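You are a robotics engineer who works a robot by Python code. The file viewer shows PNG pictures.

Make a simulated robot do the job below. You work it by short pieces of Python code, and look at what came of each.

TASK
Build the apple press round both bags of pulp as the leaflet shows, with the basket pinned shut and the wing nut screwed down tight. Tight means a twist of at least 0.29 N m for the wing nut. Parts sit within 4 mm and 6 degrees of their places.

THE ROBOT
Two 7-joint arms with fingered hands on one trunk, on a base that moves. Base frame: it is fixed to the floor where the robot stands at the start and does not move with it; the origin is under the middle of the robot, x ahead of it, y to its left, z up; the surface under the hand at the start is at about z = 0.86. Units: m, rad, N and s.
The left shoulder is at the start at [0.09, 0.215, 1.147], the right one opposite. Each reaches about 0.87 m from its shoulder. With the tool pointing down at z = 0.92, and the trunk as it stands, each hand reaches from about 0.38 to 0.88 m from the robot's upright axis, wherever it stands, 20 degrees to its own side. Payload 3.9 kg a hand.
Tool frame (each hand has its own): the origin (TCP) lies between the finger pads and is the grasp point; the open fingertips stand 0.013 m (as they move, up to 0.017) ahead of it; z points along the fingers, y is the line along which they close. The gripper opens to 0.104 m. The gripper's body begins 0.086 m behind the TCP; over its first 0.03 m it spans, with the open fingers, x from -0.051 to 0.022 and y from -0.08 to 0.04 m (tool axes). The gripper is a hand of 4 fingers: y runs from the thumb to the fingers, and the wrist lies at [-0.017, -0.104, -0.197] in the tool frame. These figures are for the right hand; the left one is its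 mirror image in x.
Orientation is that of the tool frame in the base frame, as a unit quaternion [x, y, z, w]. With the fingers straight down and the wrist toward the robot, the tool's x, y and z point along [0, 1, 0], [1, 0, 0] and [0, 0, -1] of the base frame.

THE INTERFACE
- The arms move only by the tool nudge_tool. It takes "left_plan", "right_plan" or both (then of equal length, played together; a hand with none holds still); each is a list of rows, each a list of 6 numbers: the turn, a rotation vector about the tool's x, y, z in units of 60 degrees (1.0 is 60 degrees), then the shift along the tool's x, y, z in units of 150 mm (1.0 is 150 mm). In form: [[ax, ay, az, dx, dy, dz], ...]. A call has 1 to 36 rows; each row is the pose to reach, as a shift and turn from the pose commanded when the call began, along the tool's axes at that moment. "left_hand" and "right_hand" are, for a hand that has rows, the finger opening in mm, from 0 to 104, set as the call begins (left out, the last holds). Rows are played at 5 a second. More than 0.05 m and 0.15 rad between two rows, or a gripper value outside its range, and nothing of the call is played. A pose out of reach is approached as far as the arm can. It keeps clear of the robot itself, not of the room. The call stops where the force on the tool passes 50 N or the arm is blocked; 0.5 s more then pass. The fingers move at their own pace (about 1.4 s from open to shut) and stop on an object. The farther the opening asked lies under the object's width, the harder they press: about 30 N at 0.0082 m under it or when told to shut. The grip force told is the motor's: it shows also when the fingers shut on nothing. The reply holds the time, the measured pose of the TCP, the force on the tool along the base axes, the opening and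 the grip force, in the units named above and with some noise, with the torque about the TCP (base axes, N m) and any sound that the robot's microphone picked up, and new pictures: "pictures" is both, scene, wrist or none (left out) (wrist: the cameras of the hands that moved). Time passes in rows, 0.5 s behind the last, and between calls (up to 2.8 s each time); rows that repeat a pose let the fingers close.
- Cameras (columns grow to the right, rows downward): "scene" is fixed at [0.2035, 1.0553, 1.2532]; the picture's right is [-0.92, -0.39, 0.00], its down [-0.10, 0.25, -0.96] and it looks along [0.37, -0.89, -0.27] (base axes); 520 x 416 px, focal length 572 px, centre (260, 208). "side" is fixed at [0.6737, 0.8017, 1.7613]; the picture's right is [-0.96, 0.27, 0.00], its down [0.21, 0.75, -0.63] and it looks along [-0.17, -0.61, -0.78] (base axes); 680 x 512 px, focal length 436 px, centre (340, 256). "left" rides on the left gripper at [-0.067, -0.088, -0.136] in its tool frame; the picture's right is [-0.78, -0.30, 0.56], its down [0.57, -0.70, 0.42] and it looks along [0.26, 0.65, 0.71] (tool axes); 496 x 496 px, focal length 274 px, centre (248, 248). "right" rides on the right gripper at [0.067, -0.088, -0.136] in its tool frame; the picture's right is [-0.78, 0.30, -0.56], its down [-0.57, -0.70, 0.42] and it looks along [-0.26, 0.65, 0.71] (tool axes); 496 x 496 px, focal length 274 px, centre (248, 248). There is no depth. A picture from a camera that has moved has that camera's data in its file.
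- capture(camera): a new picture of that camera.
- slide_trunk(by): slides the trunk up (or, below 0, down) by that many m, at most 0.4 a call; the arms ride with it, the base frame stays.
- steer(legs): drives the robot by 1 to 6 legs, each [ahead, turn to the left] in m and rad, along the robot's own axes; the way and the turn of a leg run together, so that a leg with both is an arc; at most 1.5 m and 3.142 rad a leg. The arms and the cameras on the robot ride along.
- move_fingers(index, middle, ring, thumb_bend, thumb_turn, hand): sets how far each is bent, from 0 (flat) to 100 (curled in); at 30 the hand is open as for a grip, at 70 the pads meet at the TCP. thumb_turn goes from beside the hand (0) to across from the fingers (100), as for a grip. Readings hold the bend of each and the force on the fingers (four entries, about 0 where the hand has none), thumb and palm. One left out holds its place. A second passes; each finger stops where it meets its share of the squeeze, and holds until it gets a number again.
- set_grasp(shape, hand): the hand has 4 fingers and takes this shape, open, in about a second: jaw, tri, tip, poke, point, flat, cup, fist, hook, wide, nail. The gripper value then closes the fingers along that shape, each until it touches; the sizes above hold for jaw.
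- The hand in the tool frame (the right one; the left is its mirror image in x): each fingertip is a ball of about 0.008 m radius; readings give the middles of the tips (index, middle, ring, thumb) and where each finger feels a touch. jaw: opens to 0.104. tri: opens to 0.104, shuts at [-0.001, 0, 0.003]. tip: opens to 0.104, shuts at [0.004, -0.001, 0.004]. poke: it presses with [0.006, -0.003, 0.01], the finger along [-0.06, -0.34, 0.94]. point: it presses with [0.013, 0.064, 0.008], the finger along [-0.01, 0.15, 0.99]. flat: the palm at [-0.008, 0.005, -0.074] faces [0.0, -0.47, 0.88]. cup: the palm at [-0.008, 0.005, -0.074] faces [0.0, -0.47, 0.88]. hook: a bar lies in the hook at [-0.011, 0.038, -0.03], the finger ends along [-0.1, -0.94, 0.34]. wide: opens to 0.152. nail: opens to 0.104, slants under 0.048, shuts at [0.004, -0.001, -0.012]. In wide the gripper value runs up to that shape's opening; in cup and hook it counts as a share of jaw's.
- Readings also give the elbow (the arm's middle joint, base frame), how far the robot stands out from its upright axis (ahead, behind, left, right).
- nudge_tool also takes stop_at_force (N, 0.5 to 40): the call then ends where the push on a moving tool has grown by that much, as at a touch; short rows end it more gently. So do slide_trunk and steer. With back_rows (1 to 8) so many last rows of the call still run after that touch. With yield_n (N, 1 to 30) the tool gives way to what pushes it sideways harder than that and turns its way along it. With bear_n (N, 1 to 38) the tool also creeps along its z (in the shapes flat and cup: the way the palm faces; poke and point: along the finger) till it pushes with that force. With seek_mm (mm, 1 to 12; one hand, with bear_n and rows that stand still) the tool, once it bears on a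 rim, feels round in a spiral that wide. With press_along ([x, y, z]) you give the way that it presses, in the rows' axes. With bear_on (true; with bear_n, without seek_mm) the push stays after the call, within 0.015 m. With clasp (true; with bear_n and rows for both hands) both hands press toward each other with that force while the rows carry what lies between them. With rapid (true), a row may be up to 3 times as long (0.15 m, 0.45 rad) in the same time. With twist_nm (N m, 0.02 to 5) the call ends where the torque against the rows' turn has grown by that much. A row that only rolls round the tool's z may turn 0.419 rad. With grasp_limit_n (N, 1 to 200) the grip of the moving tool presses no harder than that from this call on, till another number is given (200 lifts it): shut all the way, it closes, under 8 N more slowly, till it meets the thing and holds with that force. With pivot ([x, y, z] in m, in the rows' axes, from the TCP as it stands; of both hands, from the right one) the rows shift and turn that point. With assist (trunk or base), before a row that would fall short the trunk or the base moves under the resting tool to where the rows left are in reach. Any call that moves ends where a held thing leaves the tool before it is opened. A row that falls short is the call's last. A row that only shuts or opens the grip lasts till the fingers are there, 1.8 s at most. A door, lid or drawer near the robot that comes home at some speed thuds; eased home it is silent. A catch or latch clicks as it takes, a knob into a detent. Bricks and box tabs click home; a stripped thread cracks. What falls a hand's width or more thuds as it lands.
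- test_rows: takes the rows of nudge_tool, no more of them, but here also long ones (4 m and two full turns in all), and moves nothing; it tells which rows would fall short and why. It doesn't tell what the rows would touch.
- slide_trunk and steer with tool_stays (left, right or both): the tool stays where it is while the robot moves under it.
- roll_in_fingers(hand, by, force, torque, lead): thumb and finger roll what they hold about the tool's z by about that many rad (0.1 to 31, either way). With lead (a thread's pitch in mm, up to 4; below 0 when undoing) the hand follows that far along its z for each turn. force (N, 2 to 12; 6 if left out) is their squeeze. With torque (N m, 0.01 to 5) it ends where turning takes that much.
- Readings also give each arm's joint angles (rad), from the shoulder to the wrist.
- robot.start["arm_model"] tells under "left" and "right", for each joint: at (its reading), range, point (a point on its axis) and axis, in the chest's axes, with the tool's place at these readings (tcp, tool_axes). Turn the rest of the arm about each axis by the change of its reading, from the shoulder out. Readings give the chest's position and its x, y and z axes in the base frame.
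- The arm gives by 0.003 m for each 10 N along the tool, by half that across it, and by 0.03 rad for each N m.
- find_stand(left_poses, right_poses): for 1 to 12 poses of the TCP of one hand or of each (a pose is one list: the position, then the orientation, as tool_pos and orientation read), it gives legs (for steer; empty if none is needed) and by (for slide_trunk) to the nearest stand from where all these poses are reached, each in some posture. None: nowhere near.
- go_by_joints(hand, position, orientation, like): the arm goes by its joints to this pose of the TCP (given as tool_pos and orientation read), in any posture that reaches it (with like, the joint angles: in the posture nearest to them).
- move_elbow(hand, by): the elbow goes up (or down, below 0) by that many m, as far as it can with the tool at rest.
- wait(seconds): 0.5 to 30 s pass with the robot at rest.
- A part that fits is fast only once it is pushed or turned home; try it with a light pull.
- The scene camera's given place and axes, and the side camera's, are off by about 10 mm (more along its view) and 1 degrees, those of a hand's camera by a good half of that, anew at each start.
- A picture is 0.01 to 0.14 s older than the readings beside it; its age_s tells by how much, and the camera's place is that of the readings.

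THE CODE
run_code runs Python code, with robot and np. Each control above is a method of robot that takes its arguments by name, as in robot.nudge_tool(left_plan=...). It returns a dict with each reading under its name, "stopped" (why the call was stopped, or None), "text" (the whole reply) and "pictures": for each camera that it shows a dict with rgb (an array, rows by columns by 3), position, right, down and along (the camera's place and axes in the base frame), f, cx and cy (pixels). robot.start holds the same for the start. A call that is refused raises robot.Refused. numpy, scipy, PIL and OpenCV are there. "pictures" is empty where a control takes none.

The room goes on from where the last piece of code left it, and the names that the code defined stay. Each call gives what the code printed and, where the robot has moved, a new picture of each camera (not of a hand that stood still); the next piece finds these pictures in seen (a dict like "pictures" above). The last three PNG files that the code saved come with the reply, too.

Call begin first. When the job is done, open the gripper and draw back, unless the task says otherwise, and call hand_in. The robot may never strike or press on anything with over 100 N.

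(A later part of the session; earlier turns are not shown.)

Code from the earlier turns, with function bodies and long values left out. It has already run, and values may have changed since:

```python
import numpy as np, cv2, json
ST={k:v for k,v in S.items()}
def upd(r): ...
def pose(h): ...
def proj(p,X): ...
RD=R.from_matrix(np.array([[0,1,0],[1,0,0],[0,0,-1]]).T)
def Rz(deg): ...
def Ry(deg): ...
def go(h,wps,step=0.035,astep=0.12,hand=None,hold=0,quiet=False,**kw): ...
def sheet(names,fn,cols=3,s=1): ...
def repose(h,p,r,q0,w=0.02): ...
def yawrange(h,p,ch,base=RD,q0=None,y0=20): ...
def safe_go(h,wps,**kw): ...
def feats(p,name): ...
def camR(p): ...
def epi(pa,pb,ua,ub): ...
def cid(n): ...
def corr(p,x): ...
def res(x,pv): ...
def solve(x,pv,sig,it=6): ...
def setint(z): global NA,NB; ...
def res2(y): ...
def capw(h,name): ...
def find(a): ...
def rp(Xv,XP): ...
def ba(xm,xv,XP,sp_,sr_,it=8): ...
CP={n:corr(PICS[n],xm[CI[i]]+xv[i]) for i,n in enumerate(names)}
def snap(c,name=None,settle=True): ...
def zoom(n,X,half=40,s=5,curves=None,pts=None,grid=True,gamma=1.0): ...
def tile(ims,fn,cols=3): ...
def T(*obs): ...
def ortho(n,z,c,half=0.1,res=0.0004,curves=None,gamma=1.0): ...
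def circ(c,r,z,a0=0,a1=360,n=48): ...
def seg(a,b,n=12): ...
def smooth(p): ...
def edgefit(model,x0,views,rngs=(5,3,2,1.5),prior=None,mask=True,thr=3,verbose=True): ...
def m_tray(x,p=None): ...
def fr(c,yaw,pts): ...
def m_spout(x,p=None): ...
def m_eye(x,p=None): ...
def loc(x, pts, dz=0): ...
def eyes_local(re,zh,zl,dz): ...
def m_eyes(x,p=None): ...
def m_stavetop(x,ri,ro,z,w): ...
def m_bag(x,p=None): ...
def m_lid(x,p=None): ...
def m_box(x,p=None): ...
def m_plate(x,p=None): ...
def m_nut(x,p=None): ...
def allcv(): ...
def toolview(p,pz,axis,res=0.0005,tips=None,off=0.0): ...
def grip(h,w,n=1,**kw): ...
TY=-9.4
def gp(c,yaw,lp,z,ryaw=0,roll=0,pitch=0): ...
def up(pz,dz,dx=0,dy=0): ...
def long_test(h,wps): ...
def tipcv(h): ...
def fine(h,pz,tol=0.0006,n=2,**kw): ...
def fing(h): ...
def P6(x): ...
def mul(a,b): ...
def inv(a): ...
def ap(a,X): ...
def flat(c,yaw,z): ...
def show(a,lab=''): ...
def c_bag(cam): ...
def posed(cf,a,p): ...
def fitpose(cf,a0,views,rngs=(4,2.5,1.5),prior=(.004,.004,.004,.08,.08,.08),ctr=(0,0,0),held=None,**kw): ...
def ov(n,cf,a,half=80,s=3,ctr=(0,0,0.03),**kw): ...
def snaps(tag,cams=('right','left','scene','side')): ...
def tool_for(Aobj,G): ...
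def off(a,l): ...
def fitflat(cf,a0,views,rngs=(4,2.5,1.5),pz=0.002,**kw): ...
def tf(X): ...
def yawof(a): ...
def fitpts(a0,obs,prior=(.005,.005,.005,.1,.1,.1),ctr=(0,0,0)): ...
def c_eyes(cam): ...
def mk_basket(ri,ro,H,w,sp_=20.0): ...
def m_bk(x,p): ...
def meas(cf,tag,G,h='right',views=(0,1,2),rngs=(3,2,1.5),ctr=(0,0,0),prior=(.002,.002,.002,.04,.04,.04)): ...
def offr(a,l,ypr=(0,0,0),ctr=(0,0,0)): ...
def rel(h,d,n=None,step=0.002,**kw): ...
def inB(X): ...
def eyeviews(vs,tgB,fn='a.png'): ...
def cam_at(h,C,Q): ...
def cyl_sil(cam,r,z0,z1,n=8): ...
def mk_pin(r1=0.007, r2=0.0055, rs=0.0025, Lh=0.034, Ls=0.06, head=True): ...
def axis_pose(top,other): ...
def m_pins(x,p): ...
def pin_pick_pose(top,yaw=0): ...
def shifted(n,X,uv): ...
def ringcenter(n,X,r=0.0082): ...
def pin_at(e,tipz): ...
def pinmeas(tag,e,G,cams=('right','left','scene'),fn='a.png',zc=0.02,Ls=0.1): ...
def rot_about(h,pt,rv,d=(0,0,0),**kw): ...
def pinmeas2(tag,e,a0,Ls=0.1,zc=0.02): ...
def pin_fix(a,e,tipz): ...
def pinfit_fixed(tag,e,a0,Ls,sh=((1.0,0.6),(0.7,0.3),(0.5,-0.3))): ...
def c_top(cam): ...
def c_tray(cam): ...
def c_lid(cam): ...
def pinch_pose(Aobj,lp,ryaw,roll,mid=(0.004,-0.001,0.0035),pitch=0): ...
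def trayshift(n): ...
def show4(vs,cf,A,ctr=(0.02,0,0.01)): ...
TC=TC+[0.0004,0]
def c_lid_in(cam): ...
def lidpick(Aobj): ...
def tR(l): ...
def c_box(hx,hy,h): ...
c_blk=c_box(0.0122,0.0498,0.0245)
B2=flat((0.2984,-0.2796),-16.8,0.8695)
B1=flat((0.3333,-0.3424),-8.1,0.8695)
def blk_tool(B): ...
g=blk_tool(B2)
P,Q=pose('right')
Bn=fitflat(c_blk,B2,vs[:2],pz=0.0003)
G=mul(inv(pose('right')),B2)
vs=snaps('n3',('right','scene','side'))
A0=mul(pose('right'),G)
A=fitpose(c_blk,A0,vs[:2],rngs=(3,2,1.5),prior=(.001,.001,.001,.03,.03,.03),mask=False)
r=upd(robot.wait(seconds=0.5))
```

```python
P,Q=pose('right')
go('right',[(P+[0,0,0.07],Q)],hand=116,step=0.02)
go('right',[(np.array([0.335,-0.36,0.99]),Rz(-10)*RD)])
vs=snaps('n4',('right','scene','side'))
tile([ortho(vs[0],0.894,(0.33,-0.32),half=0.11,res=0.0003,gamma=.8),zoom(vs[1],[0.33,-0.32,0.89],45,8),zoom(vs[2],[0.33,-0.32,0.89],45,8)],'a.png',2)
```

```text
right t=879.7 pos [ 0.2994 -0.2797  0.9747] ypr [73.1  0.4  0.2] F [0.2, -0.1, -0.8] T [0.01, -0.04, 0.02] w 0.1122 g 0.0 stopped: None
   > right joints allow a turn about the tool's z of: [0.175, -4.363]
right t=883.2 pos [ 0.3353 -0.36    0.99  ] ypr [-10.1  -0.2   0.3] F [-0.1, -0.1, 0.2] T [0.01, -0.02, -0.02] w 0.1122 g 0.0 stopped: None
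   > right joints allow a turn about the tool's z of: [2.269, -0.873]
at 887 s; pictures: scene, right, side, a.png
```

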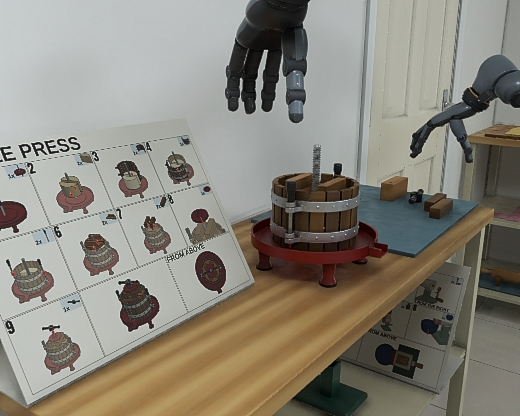

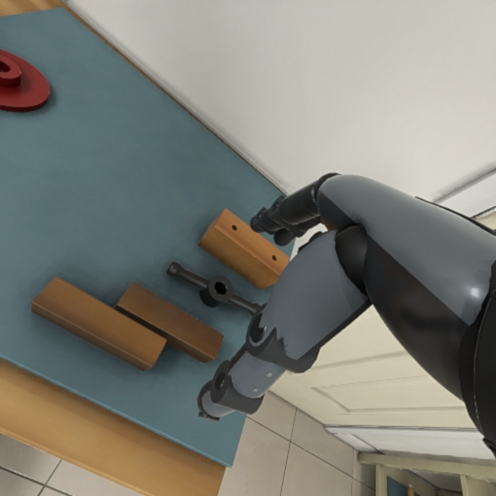

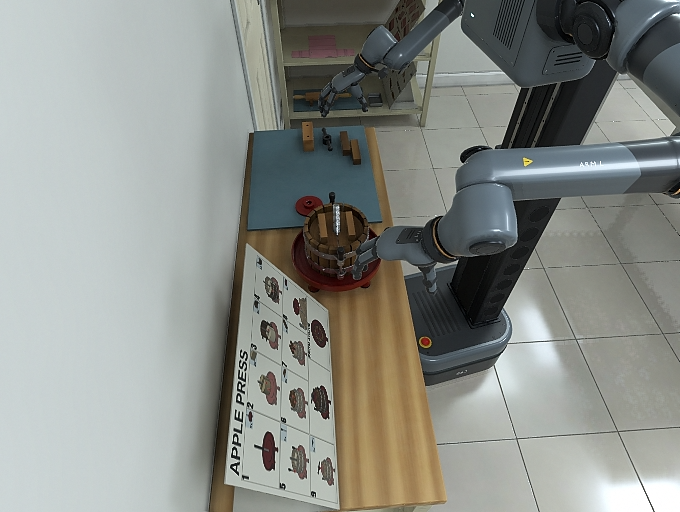

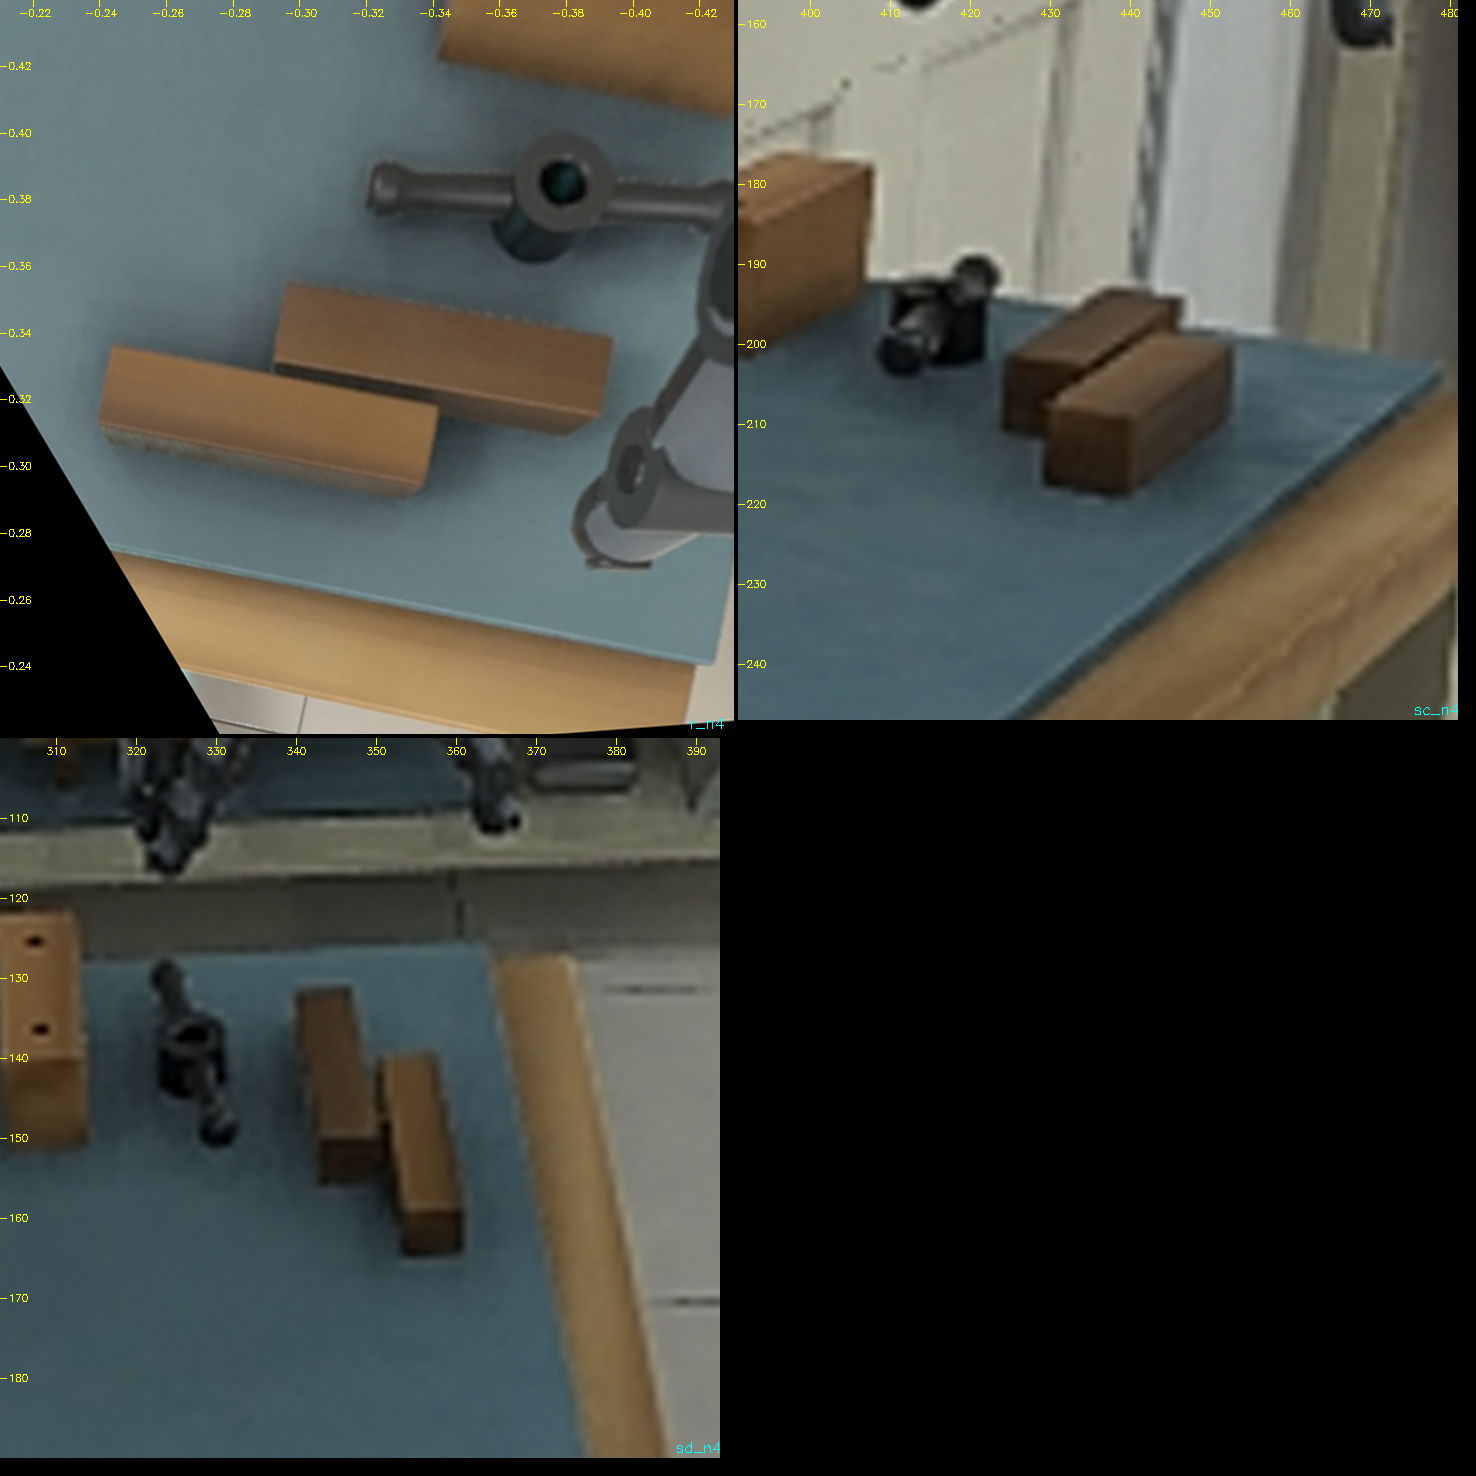

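```python
B2o=B2; B1o=B1
def mdl(x,p):
    return posed(c_box(x[3],x[4],x[5]),flat(x[:2],x[2]*1000,0.8692),p)
x2=edgefit(mdl,[0.3155,-0.291,-0.0105,0.0122,0.0498,0.0245],vs,rngs=(3,2,1.5),prior=[.003,.003,.003,.001,.001,.001])
x1=edgefit(mdl,[0.3345,-0.3435,-0.0096,0.0122,0.0498,0.0245],vs,rngs=(3,2,1.5),prior=[.003,.003,.003,.001,.001,.001])
B2=flat(x2[:2],x2[2]*1000,0.8692); B1=flat(x1[:2],x1[2]*1000,0.8692)
def face(n,B,which,res=0.0002):
    p=CP[n]; a=np.arange(0.055,-0.055,-res); b=np.arange(0.015,-0.015,-res)
    Y,U=np.meshgrid(a,b)
    L={'t':np.stack([U,Y,0*U+0.0248],-1),'-x':np.stack([0*U-0.0124,Y,U+0.0124],-1),'+x':np.stack([0*U+0.0124,Y,0.0124-U],-1)}[which]
    uv=proj(p,ap(B,L.reshape(-1,3))).reshape(Y.shape+(2,)).astype(np.float32)
    im=cv2.remap(p['rgb'],uv[...,0]-.5,uv[...,1]-.5,cv2.INTER_CUBIC).astype(float)
    g=im[...,0]; c=g[30:-30,40:-40]
    g=np.clip((g-cv2.GaussianBlur(g,(0,0),18))*12+128,0,255)
    out=np.ascontiguousarray(np.concatenate([im,np.dstack([g]*3)],1).astype(np.uint8))
    cv2.putText(out,n+' '+which,(2,12),0,0.45,(0,255,255),1)
    return out
print([k for k in CP if k.startswith('r_')])
tile([face('r_n1',B2o,'t'),face('r_n2',B2o,'t'),face('r_n2',B2o,'-x'),face('r_n4',B2,'t'),face('r_n4',B2,'-x'),face('r_n4',B1,'t'),face('r_n4',B1,'-x')],'a.png',1)
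```

```text
fit [ 0.3153 -0.2905 -0.0108  0.0121  0.0497  0.0254] n 343 med 0.23
fit [ 0.3349 -0.3434 -0.0097  0.012   0.0502  0.0251] n 304 med 0.21
['r_b1', 'r_b2', 'r_b3', 'r_b4', 'r_b5', 'r_b6', 'r_b7', 'r_b8', 'r_k1', 'r_k2', 'r_k3', 'r_k4', 'r_k5', 'r_k6', 'r_k7', 'r_k8', 'r_k9', 'r_k10', 'r_k11', 'r_k12', 'r_e1', 'r_e2', 'r_p1', 'r_p2', 'r_p3', 'r_p4', 'r_p5', 'r_p6', 'r_p6s', 'r_p7', 'r_p8', 'r_p8s', 'r_p9', 'r_p9s', 'r_p10', 'r_p11', 'r_p12', 'r_p12s', 'r_p13', 'r_p13s', 'r_p14', 'r_p14s', 'r_p15', 'r_p15s', 'r_p16', 'r_p16s', 'r_p17', 'r_p17s', 'r_p18', 'r_p18s', 'r_p19', 'r_c1', 'r_c2', 'r_d1', 'r_d2', 'r_d3', 'r_d4', 'r_d5', 'r_d6', 'r_d7', 'r_d8', 'r_d9', 'r_d10', 'r_d11', 'r_m1', 'r_m2', 'r_n1', 'r_n2', 'r_n3', 'r_n4']
at 887 s; pictures: a.png
```

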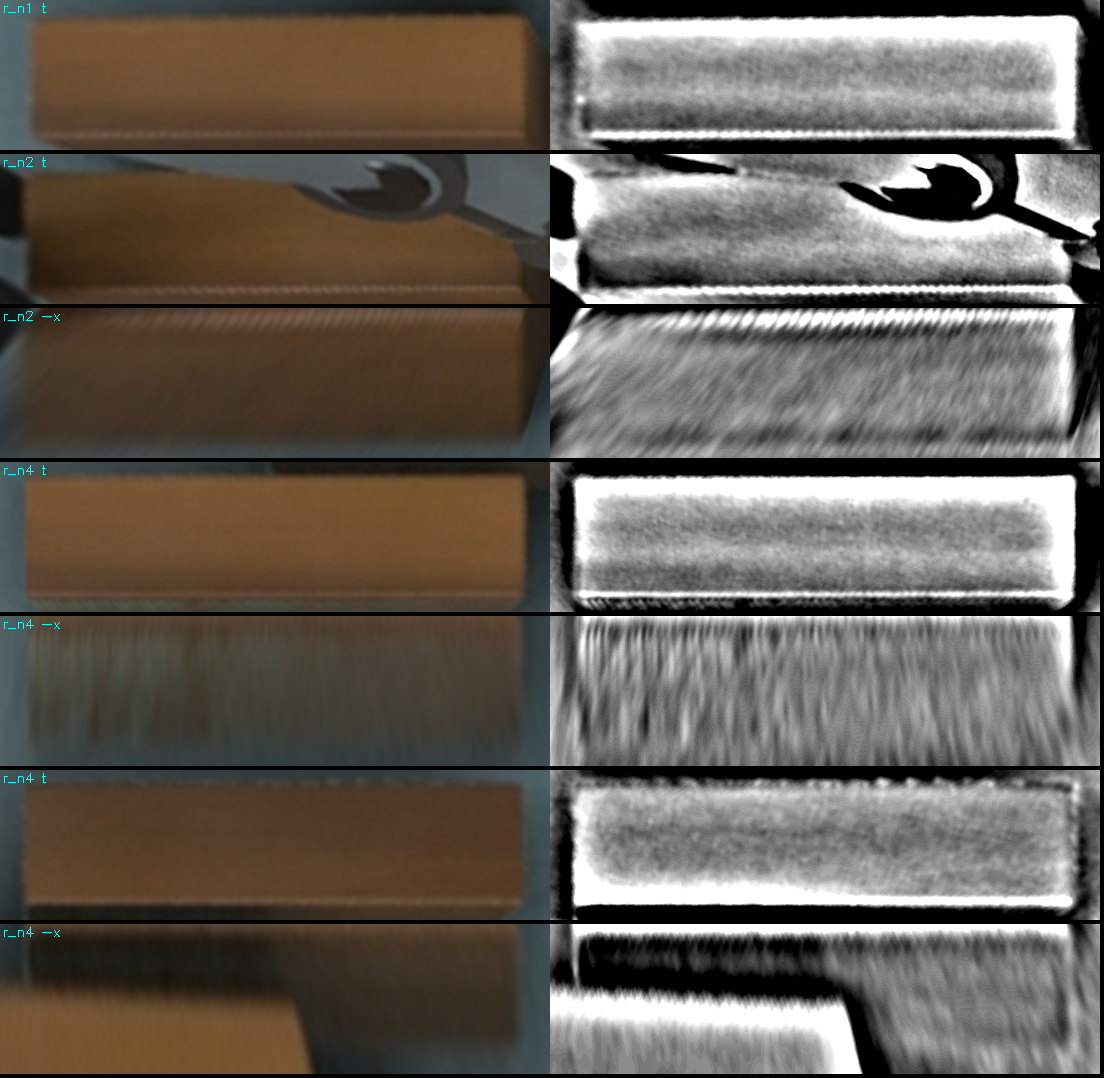

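```python
c_blk=c_box(0.012,0.05,0.0248)
upd(robot.set_grasp(shape='tri',hand='right'))
def blk_tool(B,ly=-0.030,roll=8,lx=0):
    Q=B[1]*RD*Ry(roll)
    return ap(B,np.array([lx,ly,0.0148]))-Q.apply([0,0,0.0035]),Q
g=blk_tool(B1,lx=-0.0005)
safe_go('right',[up(g,0.04)],hand=35,hold=4)
fing('right')
P,Q=pose('right'); print('err',up(g,0.04)[0]-P)
vs=snaps('n5',('right','scene','side'))
tile([ov(vs[0],c_blk,B1,120,3,ctr=(0,0,0.01)),ov(vs[1],c_blk,B1,45,8,ctr=(0,0,0.03)),ov(vs[2],c_blk,B1,45,8,ctr=(0,0,0.03))],'a.png',2)
```

```text
right t=892.0 pos [ 0.329  -0.3731  0.9269] ypr [-9.9  0.2  7.8] F [0.7, -0.8, 1.0] T [-0.01, -0.02, -0.02] w 0.035 g 0.1 stopped: None
   > right joints allow a turn about the tool's z of: [2.793, -5.411]
  w 0.035 g 0.1 ff [0.1, 0.0, 0.1, 0.1, 0.0, 0.0] tips [[0.0091, 0.0234, 0.0042], [-0.0106, 0.0248, 0.0044], [-0.0299, -0.0071, -0.0544], [0.0, -0.0264, 0.0032]] F [0.7, -0.8, 1.0] T [-0.01, -0.02, -0.02]
err [ 0.0003 -0.0002  0.0006]
at 895 s; pictures: scene, right, side, a.png
```

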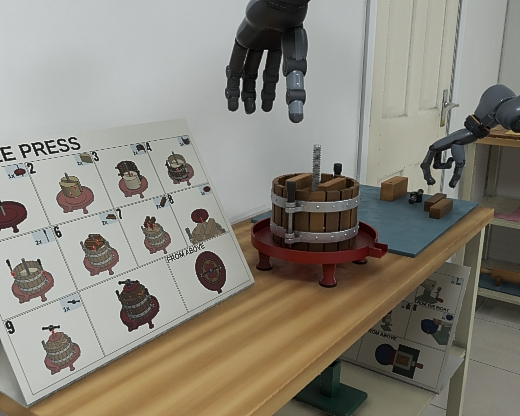

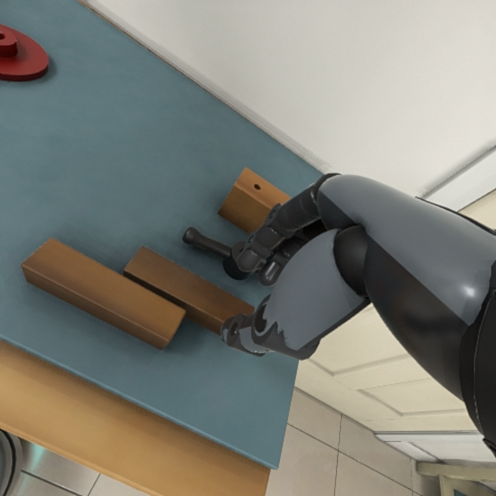

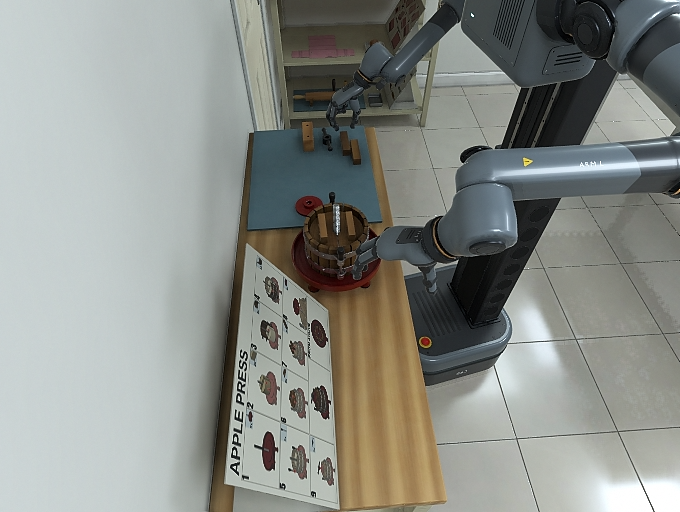

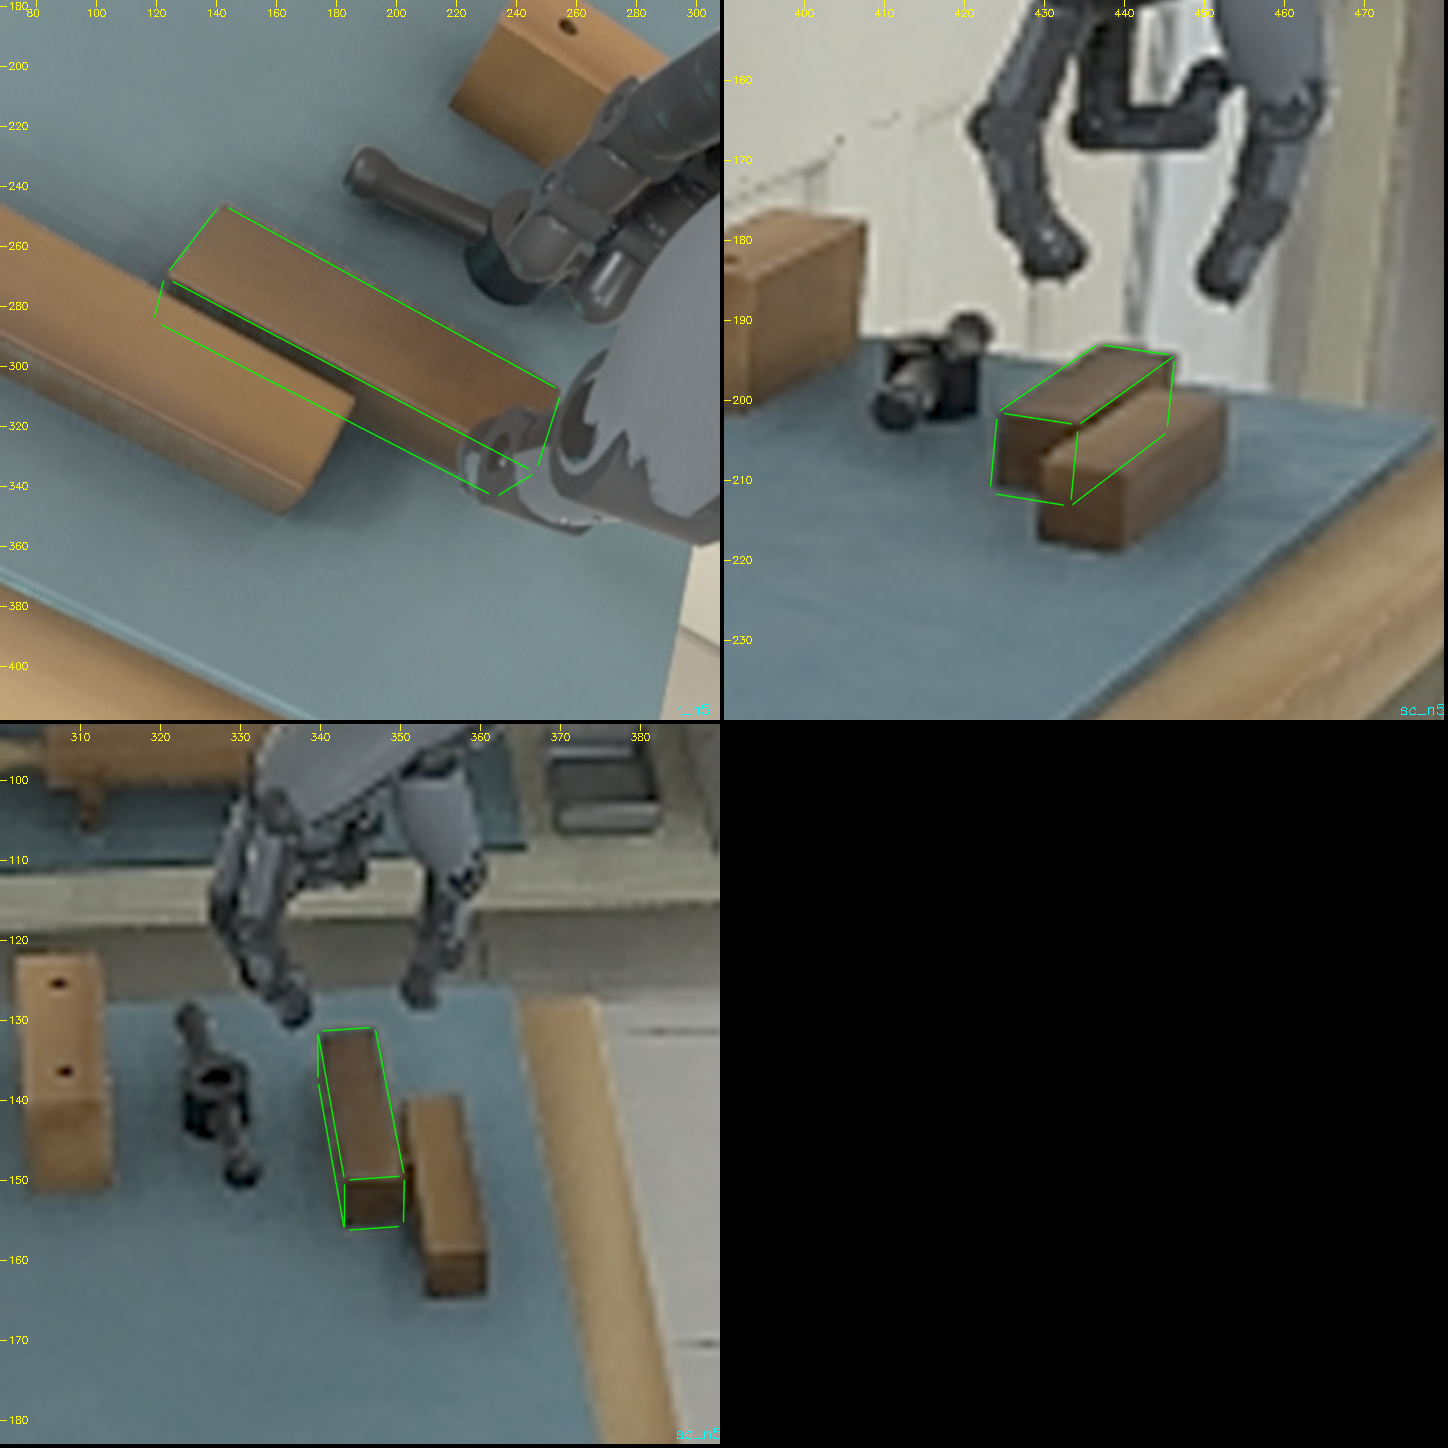

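```python
g=blk_tool(B1,lx=0.0003)
go('right',[g],step=0.004,stop_at_force=4)
fing('right')
P,Q=pose('right'); print('err',g[0]-P)
grip('right',10,n=8,grasp_limit_n=16); fing('right')
upd(robot.wait(seconds=0.5)); fing('right')
G=mul(inv(pose('right')),B1)
r=rel('right',[0,0,0.008],step=0.002); fing('right')
vs,A=meas(c_blk,'n6',G,views=(0,2),prior=(.001,.001,.001,.03,.03,.03)); fing('right')
show(mul(pose('right'),G)); show(A)
tile([ov(vs[0],c_blk,A,120,3,ctr=(0,0,0.01)),ov(vs[2],c_blk,A,45,8,ctr=(0,0,0.03)),ov(vs[3],c_blk,A,45,8,ctr=(0,0,0.03))],'a.png',2)
```

```text
right t=899.8 pos [ 0.3287 -0.3745  0.8874] ypr [-9.5 -0.3  8. ] F [-0.5, 0.1, 0.3] T [0.01, -0.01, 0.0] w 0.0333 g 0.1 stopped: None
   > right joints allow a turn about the tool's z of: [2.094, -5.411]
  w 0.0333 g 0.1 ff [0.0, 0.1, 0.1, 0.0, 0.1, 0.0] tips [[0.0085, 0.025, 0.004], [-0.0106, 0.0248, 0.0044], [-0.0296, -0.0072, -0.0536], [0.0, -0.0264, 0.0032]] F [-0.5, 0.1, 0.3] T [0.01, -0.01, 0.0]
err [0.0014 0.001  0.0001]
  w 0.0207 g 16.4 ff [7.3, 7.6, 0.0, 0.0, 14.7, 0.1] tips [[0.0077, 0.0191, 0.004], [-0.0113, 0.0183, 0.0042], [-0.0302, -0.0047, -0.0631], [-0.0002, -0.0168, 0.0024]] F [0.0, -0.7, -1.3] T [0.0, -0.03, -0.03]
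  w 0.0207 g 15.9 ff [7.2, 7.7, 0.1, 0.1, 14.7, 0.0] tips [[0.0077, 0.0191, 0.004], [-0.0113, 0.0183, 0.0042], [-0.0302, -0.0047, -0.0631], [-0.0002, -0.0168, 0.0024]] F [-0.5, 0.2, 0.0] T [-0.01, -0.02, -0.02]
right t=905.1 pos [ 0.3309 -0.3739  0.8952] ypr [-9.5 -0.3  8. ] F [0.1, -0.8, -0.8] T [-0.02, 0.01, -0.03] w 0.0206 g 15.9 stopped: None
   > right joints allow a turn about the tool's z of: [3.665, -5.411]
  w 0.0206 g 15.9 ff [7.2, 7.6, 0.1, 0.1, 14.8, 0.1] tips [[0.0077, 0.0191, 0.004], [-0.0113, 0.0183, 0.0042], [-0.0302, -0.0047, -0.0631], [-0.0002, -0.0168, 0.0024]] F [0.1, -0.8, -0.8] T [-0.02, 0.01, -0.03]
fit [-0.0001 -0.0023  0.0011 -0.0136 -0.0185 -0.0092] n 165 med 0.23
  w 0.0206 g 15.1 ff [7.2, 7.6, 0.0, 0.0, 14.9, 0.0] tips [[0.0077, 0.0191, 0.004], [-0.0113, 0.0183, 0.0042], [-0.0302, -0.0047, -0.0631], [-0.0002, -0.0168, 0.0024]] F [0.0, 0.1, 0.1] T [-0.02, -0.02, 0.0]
 [ 0.337  -0.3424  0.8767] ypr [-9.7  0.   0. ]
 [ 0.3365 -0.3447  0.8778] ypr [-10.2  -1.1  -0.8]
at 909 s; pictures: scene, right, side, a.png
```

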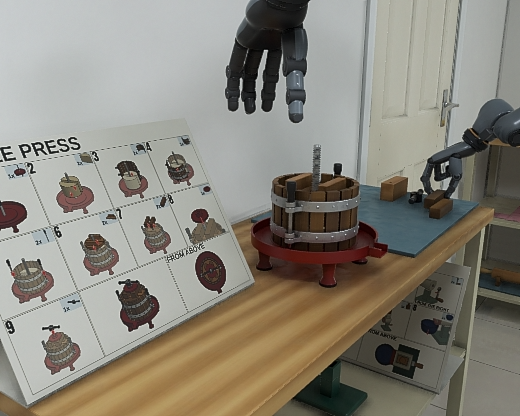

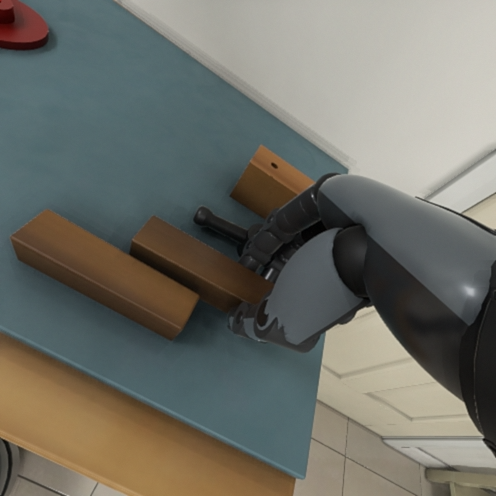

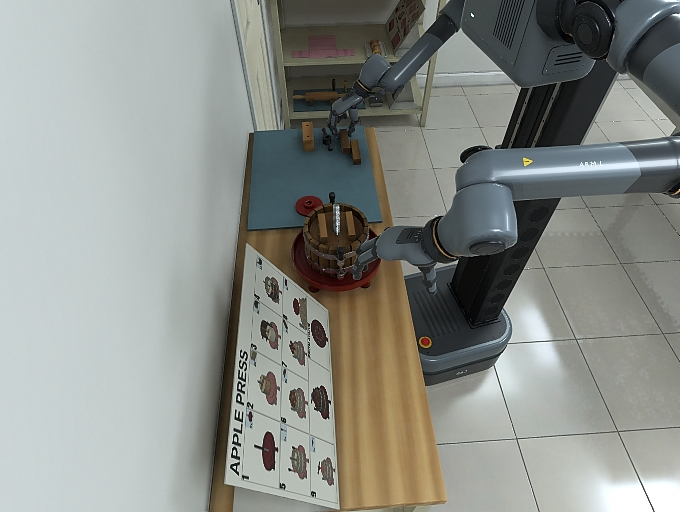

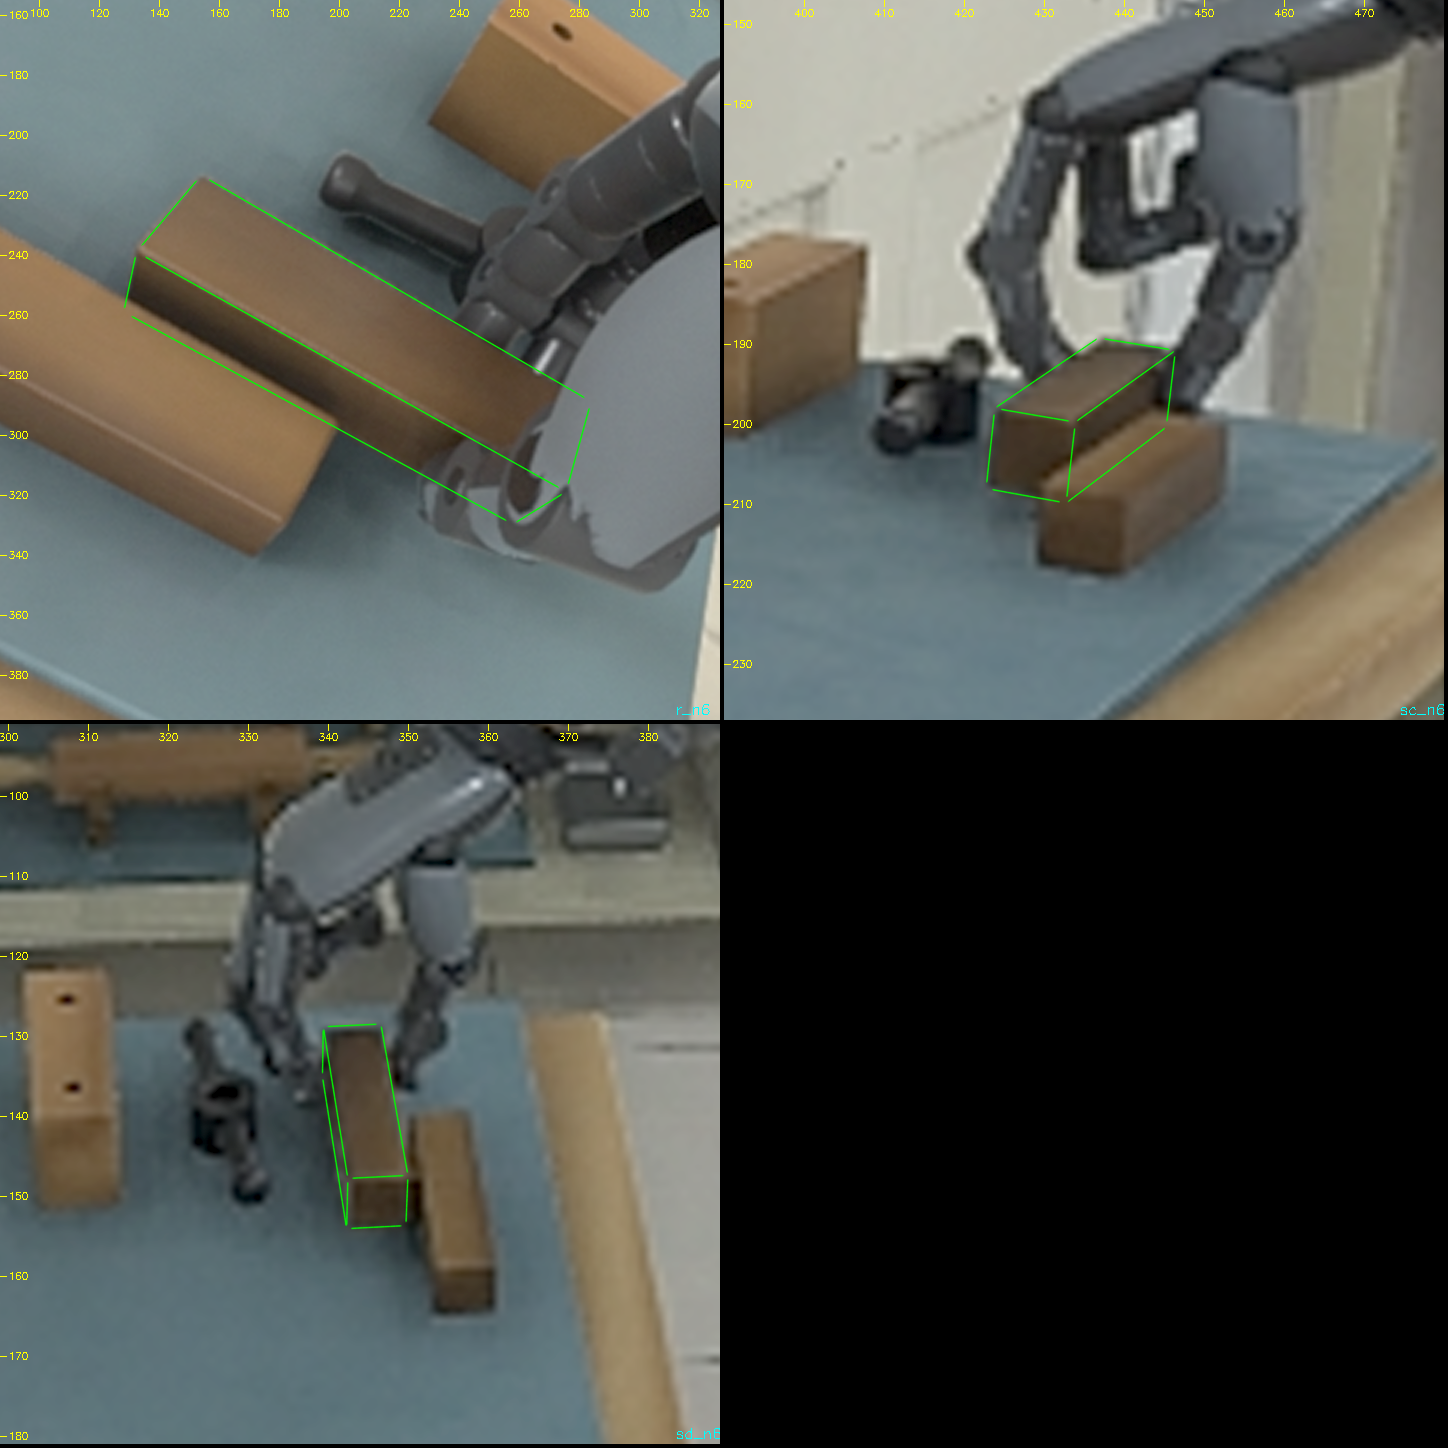

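```python
G=mul(inv(pose('right')),A); G0=G
def blk_target(s,dz=0):
    c=np.array([TC[0],TC[1],0])+Rz(TY).apply([0,s*0.025,0])
    return flat(c[:2],TY+90,1.019+dz)
tB=blk_target(-1)
P,Q=pose('right')
hov=tool_for(blk_target(-1,0.03),G)
w0=(P+[0,0,0.06],Q)
w1=(np.array([0.42,-0.20,1.08]),Rz(35)*Q)
w2=(hov[0]+Rz(TY).apply([0,-0.07,0.015]),hov[1])
long_test('right',[w0,w1,w2,hov,tool_for(tB,G)])
go('right',[w0,w1,w2],step=0.03,astep=0.08); fing('right')
go('right',[hov],step=0.008,stop_at_force=4); fing('right')
vs,A=meas(c_blk,'n7',G,prior=(.002,.002,.002,.03,.03,.03))
show(mul(pose('right'),G)); show(A); print('rel'); show(mul(inv(tB),A))
show4(vs,c_blk,A,ctr=(0,0,0.01))
```

```text
7 every row is in reach
right t=917.2 pos [0.5045 0.0228 1.0837] ypr [81.4  0.8  8.9] F [-0.1, 0.1, -0.8] T [0.0, -0.03, -0.01] w 0.0202 g 15.9 stopped: None
   > right joints allow a turn about the tool's z of: [2.269, -1.745]
  w 0.0202 g 15.9 ff [7.0, 7.5, 0.0, 0.0, 14.6, 0.1] tips [[0.0077, 0.0191, 0.004], [-0.0113, 0.0183, 0.0042], [-0.03, -0.004, -0.0631], [-0.0002, -0.0168, 0.0024]] F [-0.1, 0.1, -0.8] T [0.0, -0.03, -0.01]
right t=921.1 pos [0.5196 0.0943 1.0658] ypr [81.4  0.6  8.5] F [0.3, -0.6, 0.0] T [-0.03, -0.03, 0.0] w 0.0195 g 15.7 stopped: None
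   > right joints allow a turn about the tool's z of: [2.443, -0.873]
  w 0.0195 g 15.7 ff [7.7, 7.5, 0.1, 0.0, 15.1, 0.1] tips [[0.0078, 0.0176, 0.0042], [-0.0113, 0.0183, 0.0042], [-0.03, -0.004, -0.0631], [-0.0002, -0.0168, 0.0024]] F [0.3, -0.6, 0.0] T [-0.03, -0.03, 0.0]
fit [ 0.0011  0.001  -0.0007  0.0016  0.0271 -0.0099] n 301 med 0.3
 [0.4903 0.0987 1.0488] ypr [80.7 -0.1 -0.3]
 [0.4895 0.1    1.0481] ypr [80.1  1.4 -0.2]
rel
 [ 0.0016 -0.0008  0.0291] ypr [-0.5  1.4 -0.2]
at 925 s; pictures: scene, right, side, a.png
```

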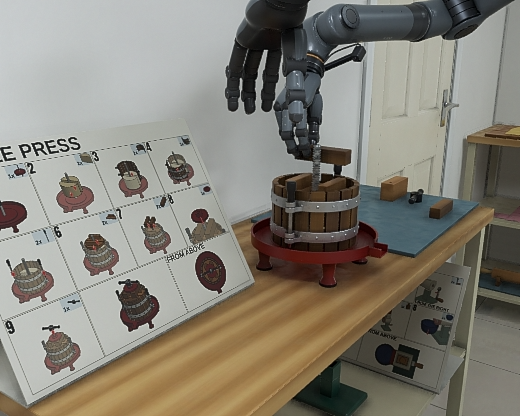

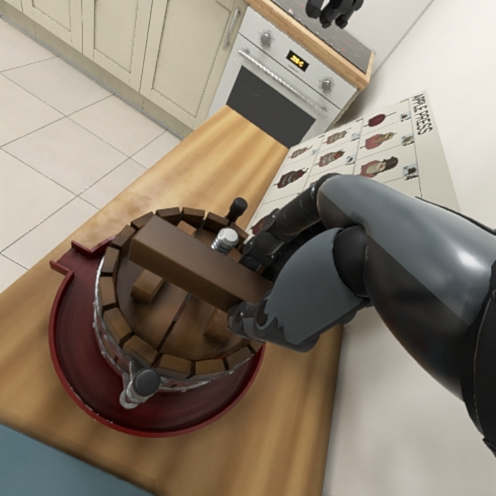

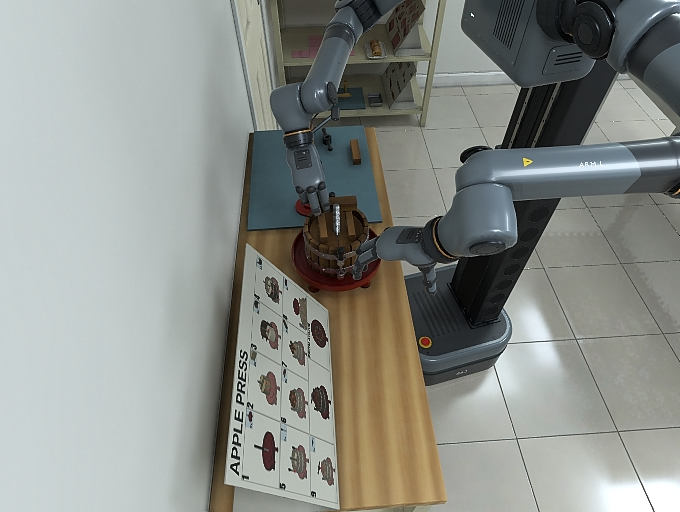

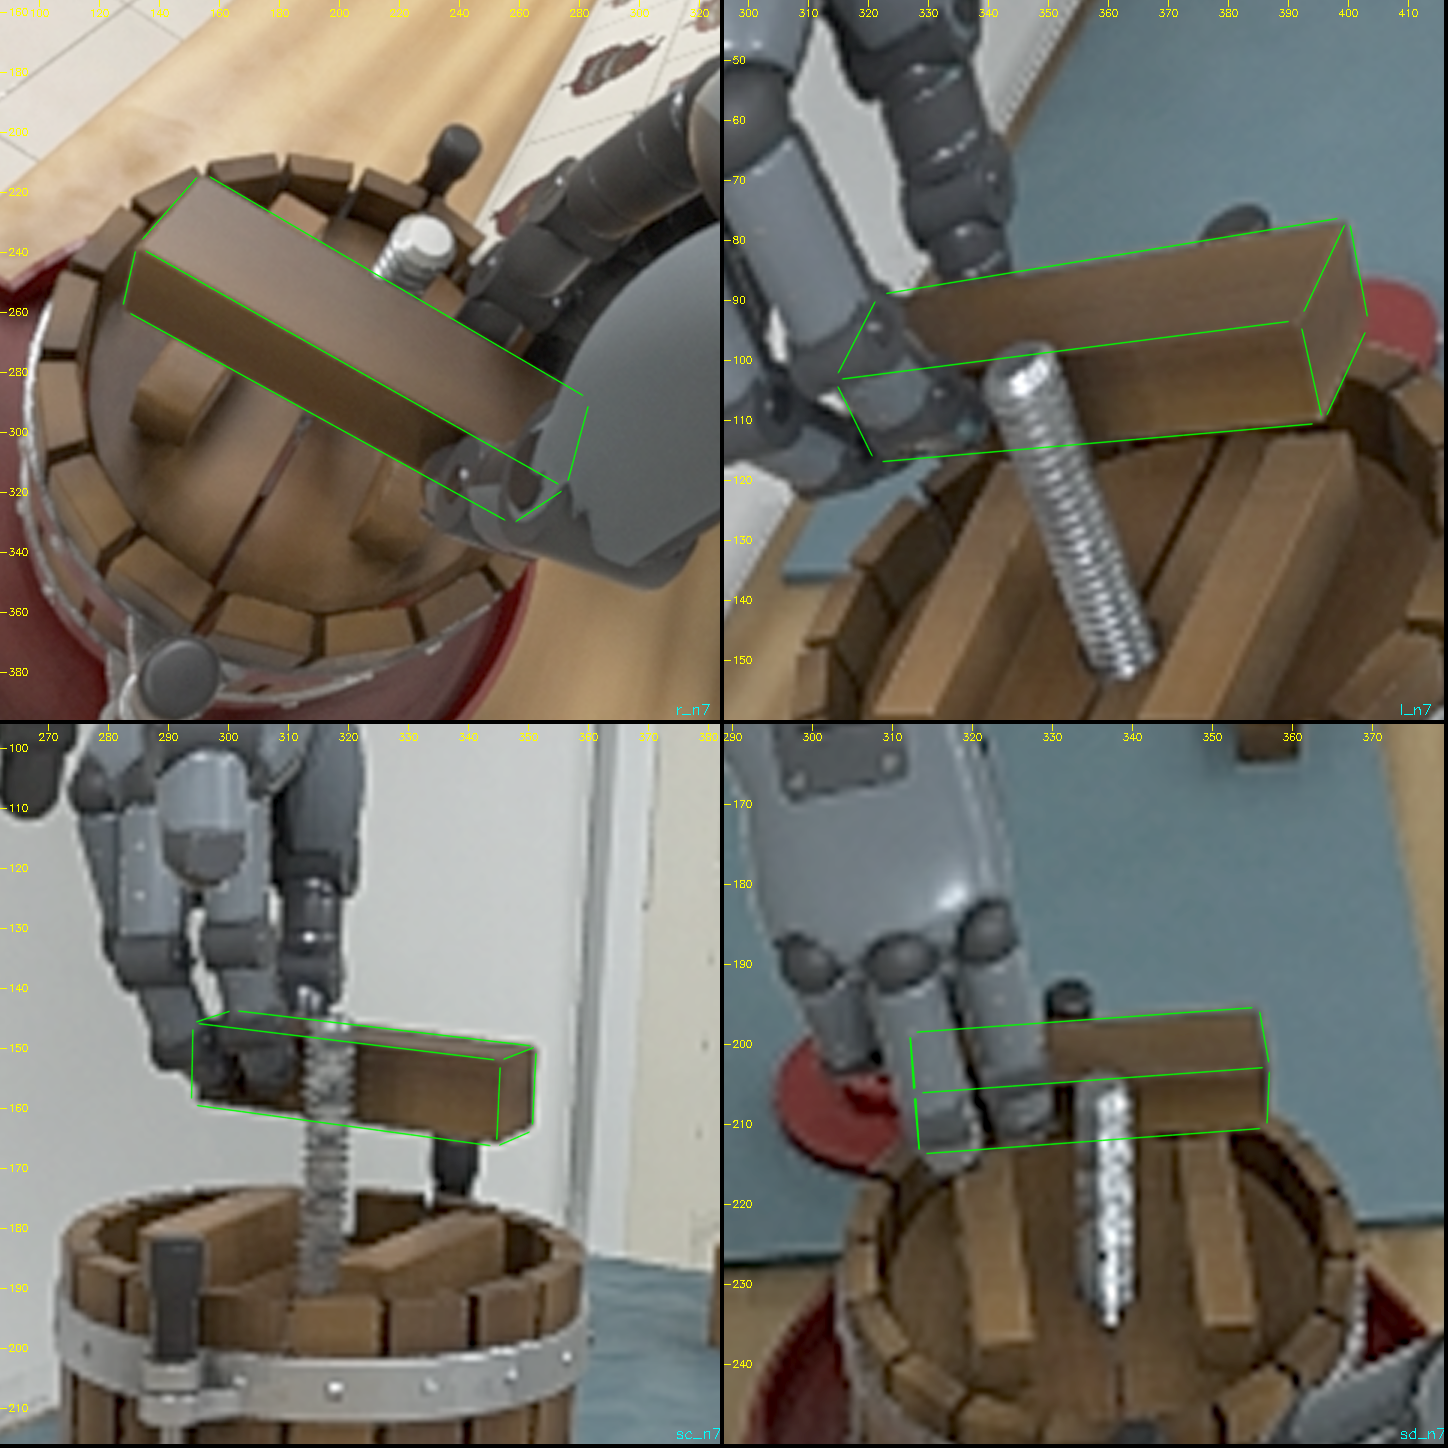

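```python
def corr(A,tgt,h='right',**kw):
    D=mul(tgt,inv(A)); return go(h,[mul(D,pose(h))],**kw)
G=mul(inv(pose('right')),A)
corr(A,blk_target(-1,0.005),step=0.003,stop_at_force=3.5); fing('right')
vs,A=meas(c_blk,'n8',G,prior=(.002,.002,.002,.03,.03,.03))
print('rel'); show(mul(inv(tB),A))
show4(vs,c_blk,A,ctr=(0,0,0.01))
```

```text
right t=929.5 pos [0.5176 0.0934 1.043 ] ypr [81.8 -1.   9. ] F [0.0, -0.4, -0.8] T [-0.06, -0.01, 0.01] w 0.0195 g 15.9 stopped: None
   > right joints allow a turn about the tool's z of: [2.269, -0.873]
  w 0.0195 g 15.9 ff [7.1, 6.5, 0.0, 0.0, 13.6, 0.1] tips [[0.0078, 0.0176, 0.0042], [-0.0113, 0.0183, 0.0042], [-0.03, -0.004, -0.0631], [0.0001, -0.0184, 0.0031]] F [0.0, -0.4, -0.8] T [-0.06, -0.01, 0.01]
Traceback (most recent call last):
  File "code34", line 43, in snaps
    n=CID[c]+'_'+tag; p=snap(c,n,False); p['right_t']=pose('right'); p['left_t']=pose('left'); out.append(n)
                        ~~~~^^^^^^^^^^^
  File "code23", line 7, in snap
    p=corr(cap(c),XC[CID[c]])
  File "code107", line 2, in corr
    D=mul(tgt,inv(A)); return go(h,[mul(D,pose(h))],**kw)
              ~~~^^^
  File "code34", line 4, in inv
    def inv(a): return -a[1].inv().apply(a[0]),a[1].inv()
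                        ~^^^
KeyError: 1
at 932 s; pictures: scene, right, side
```

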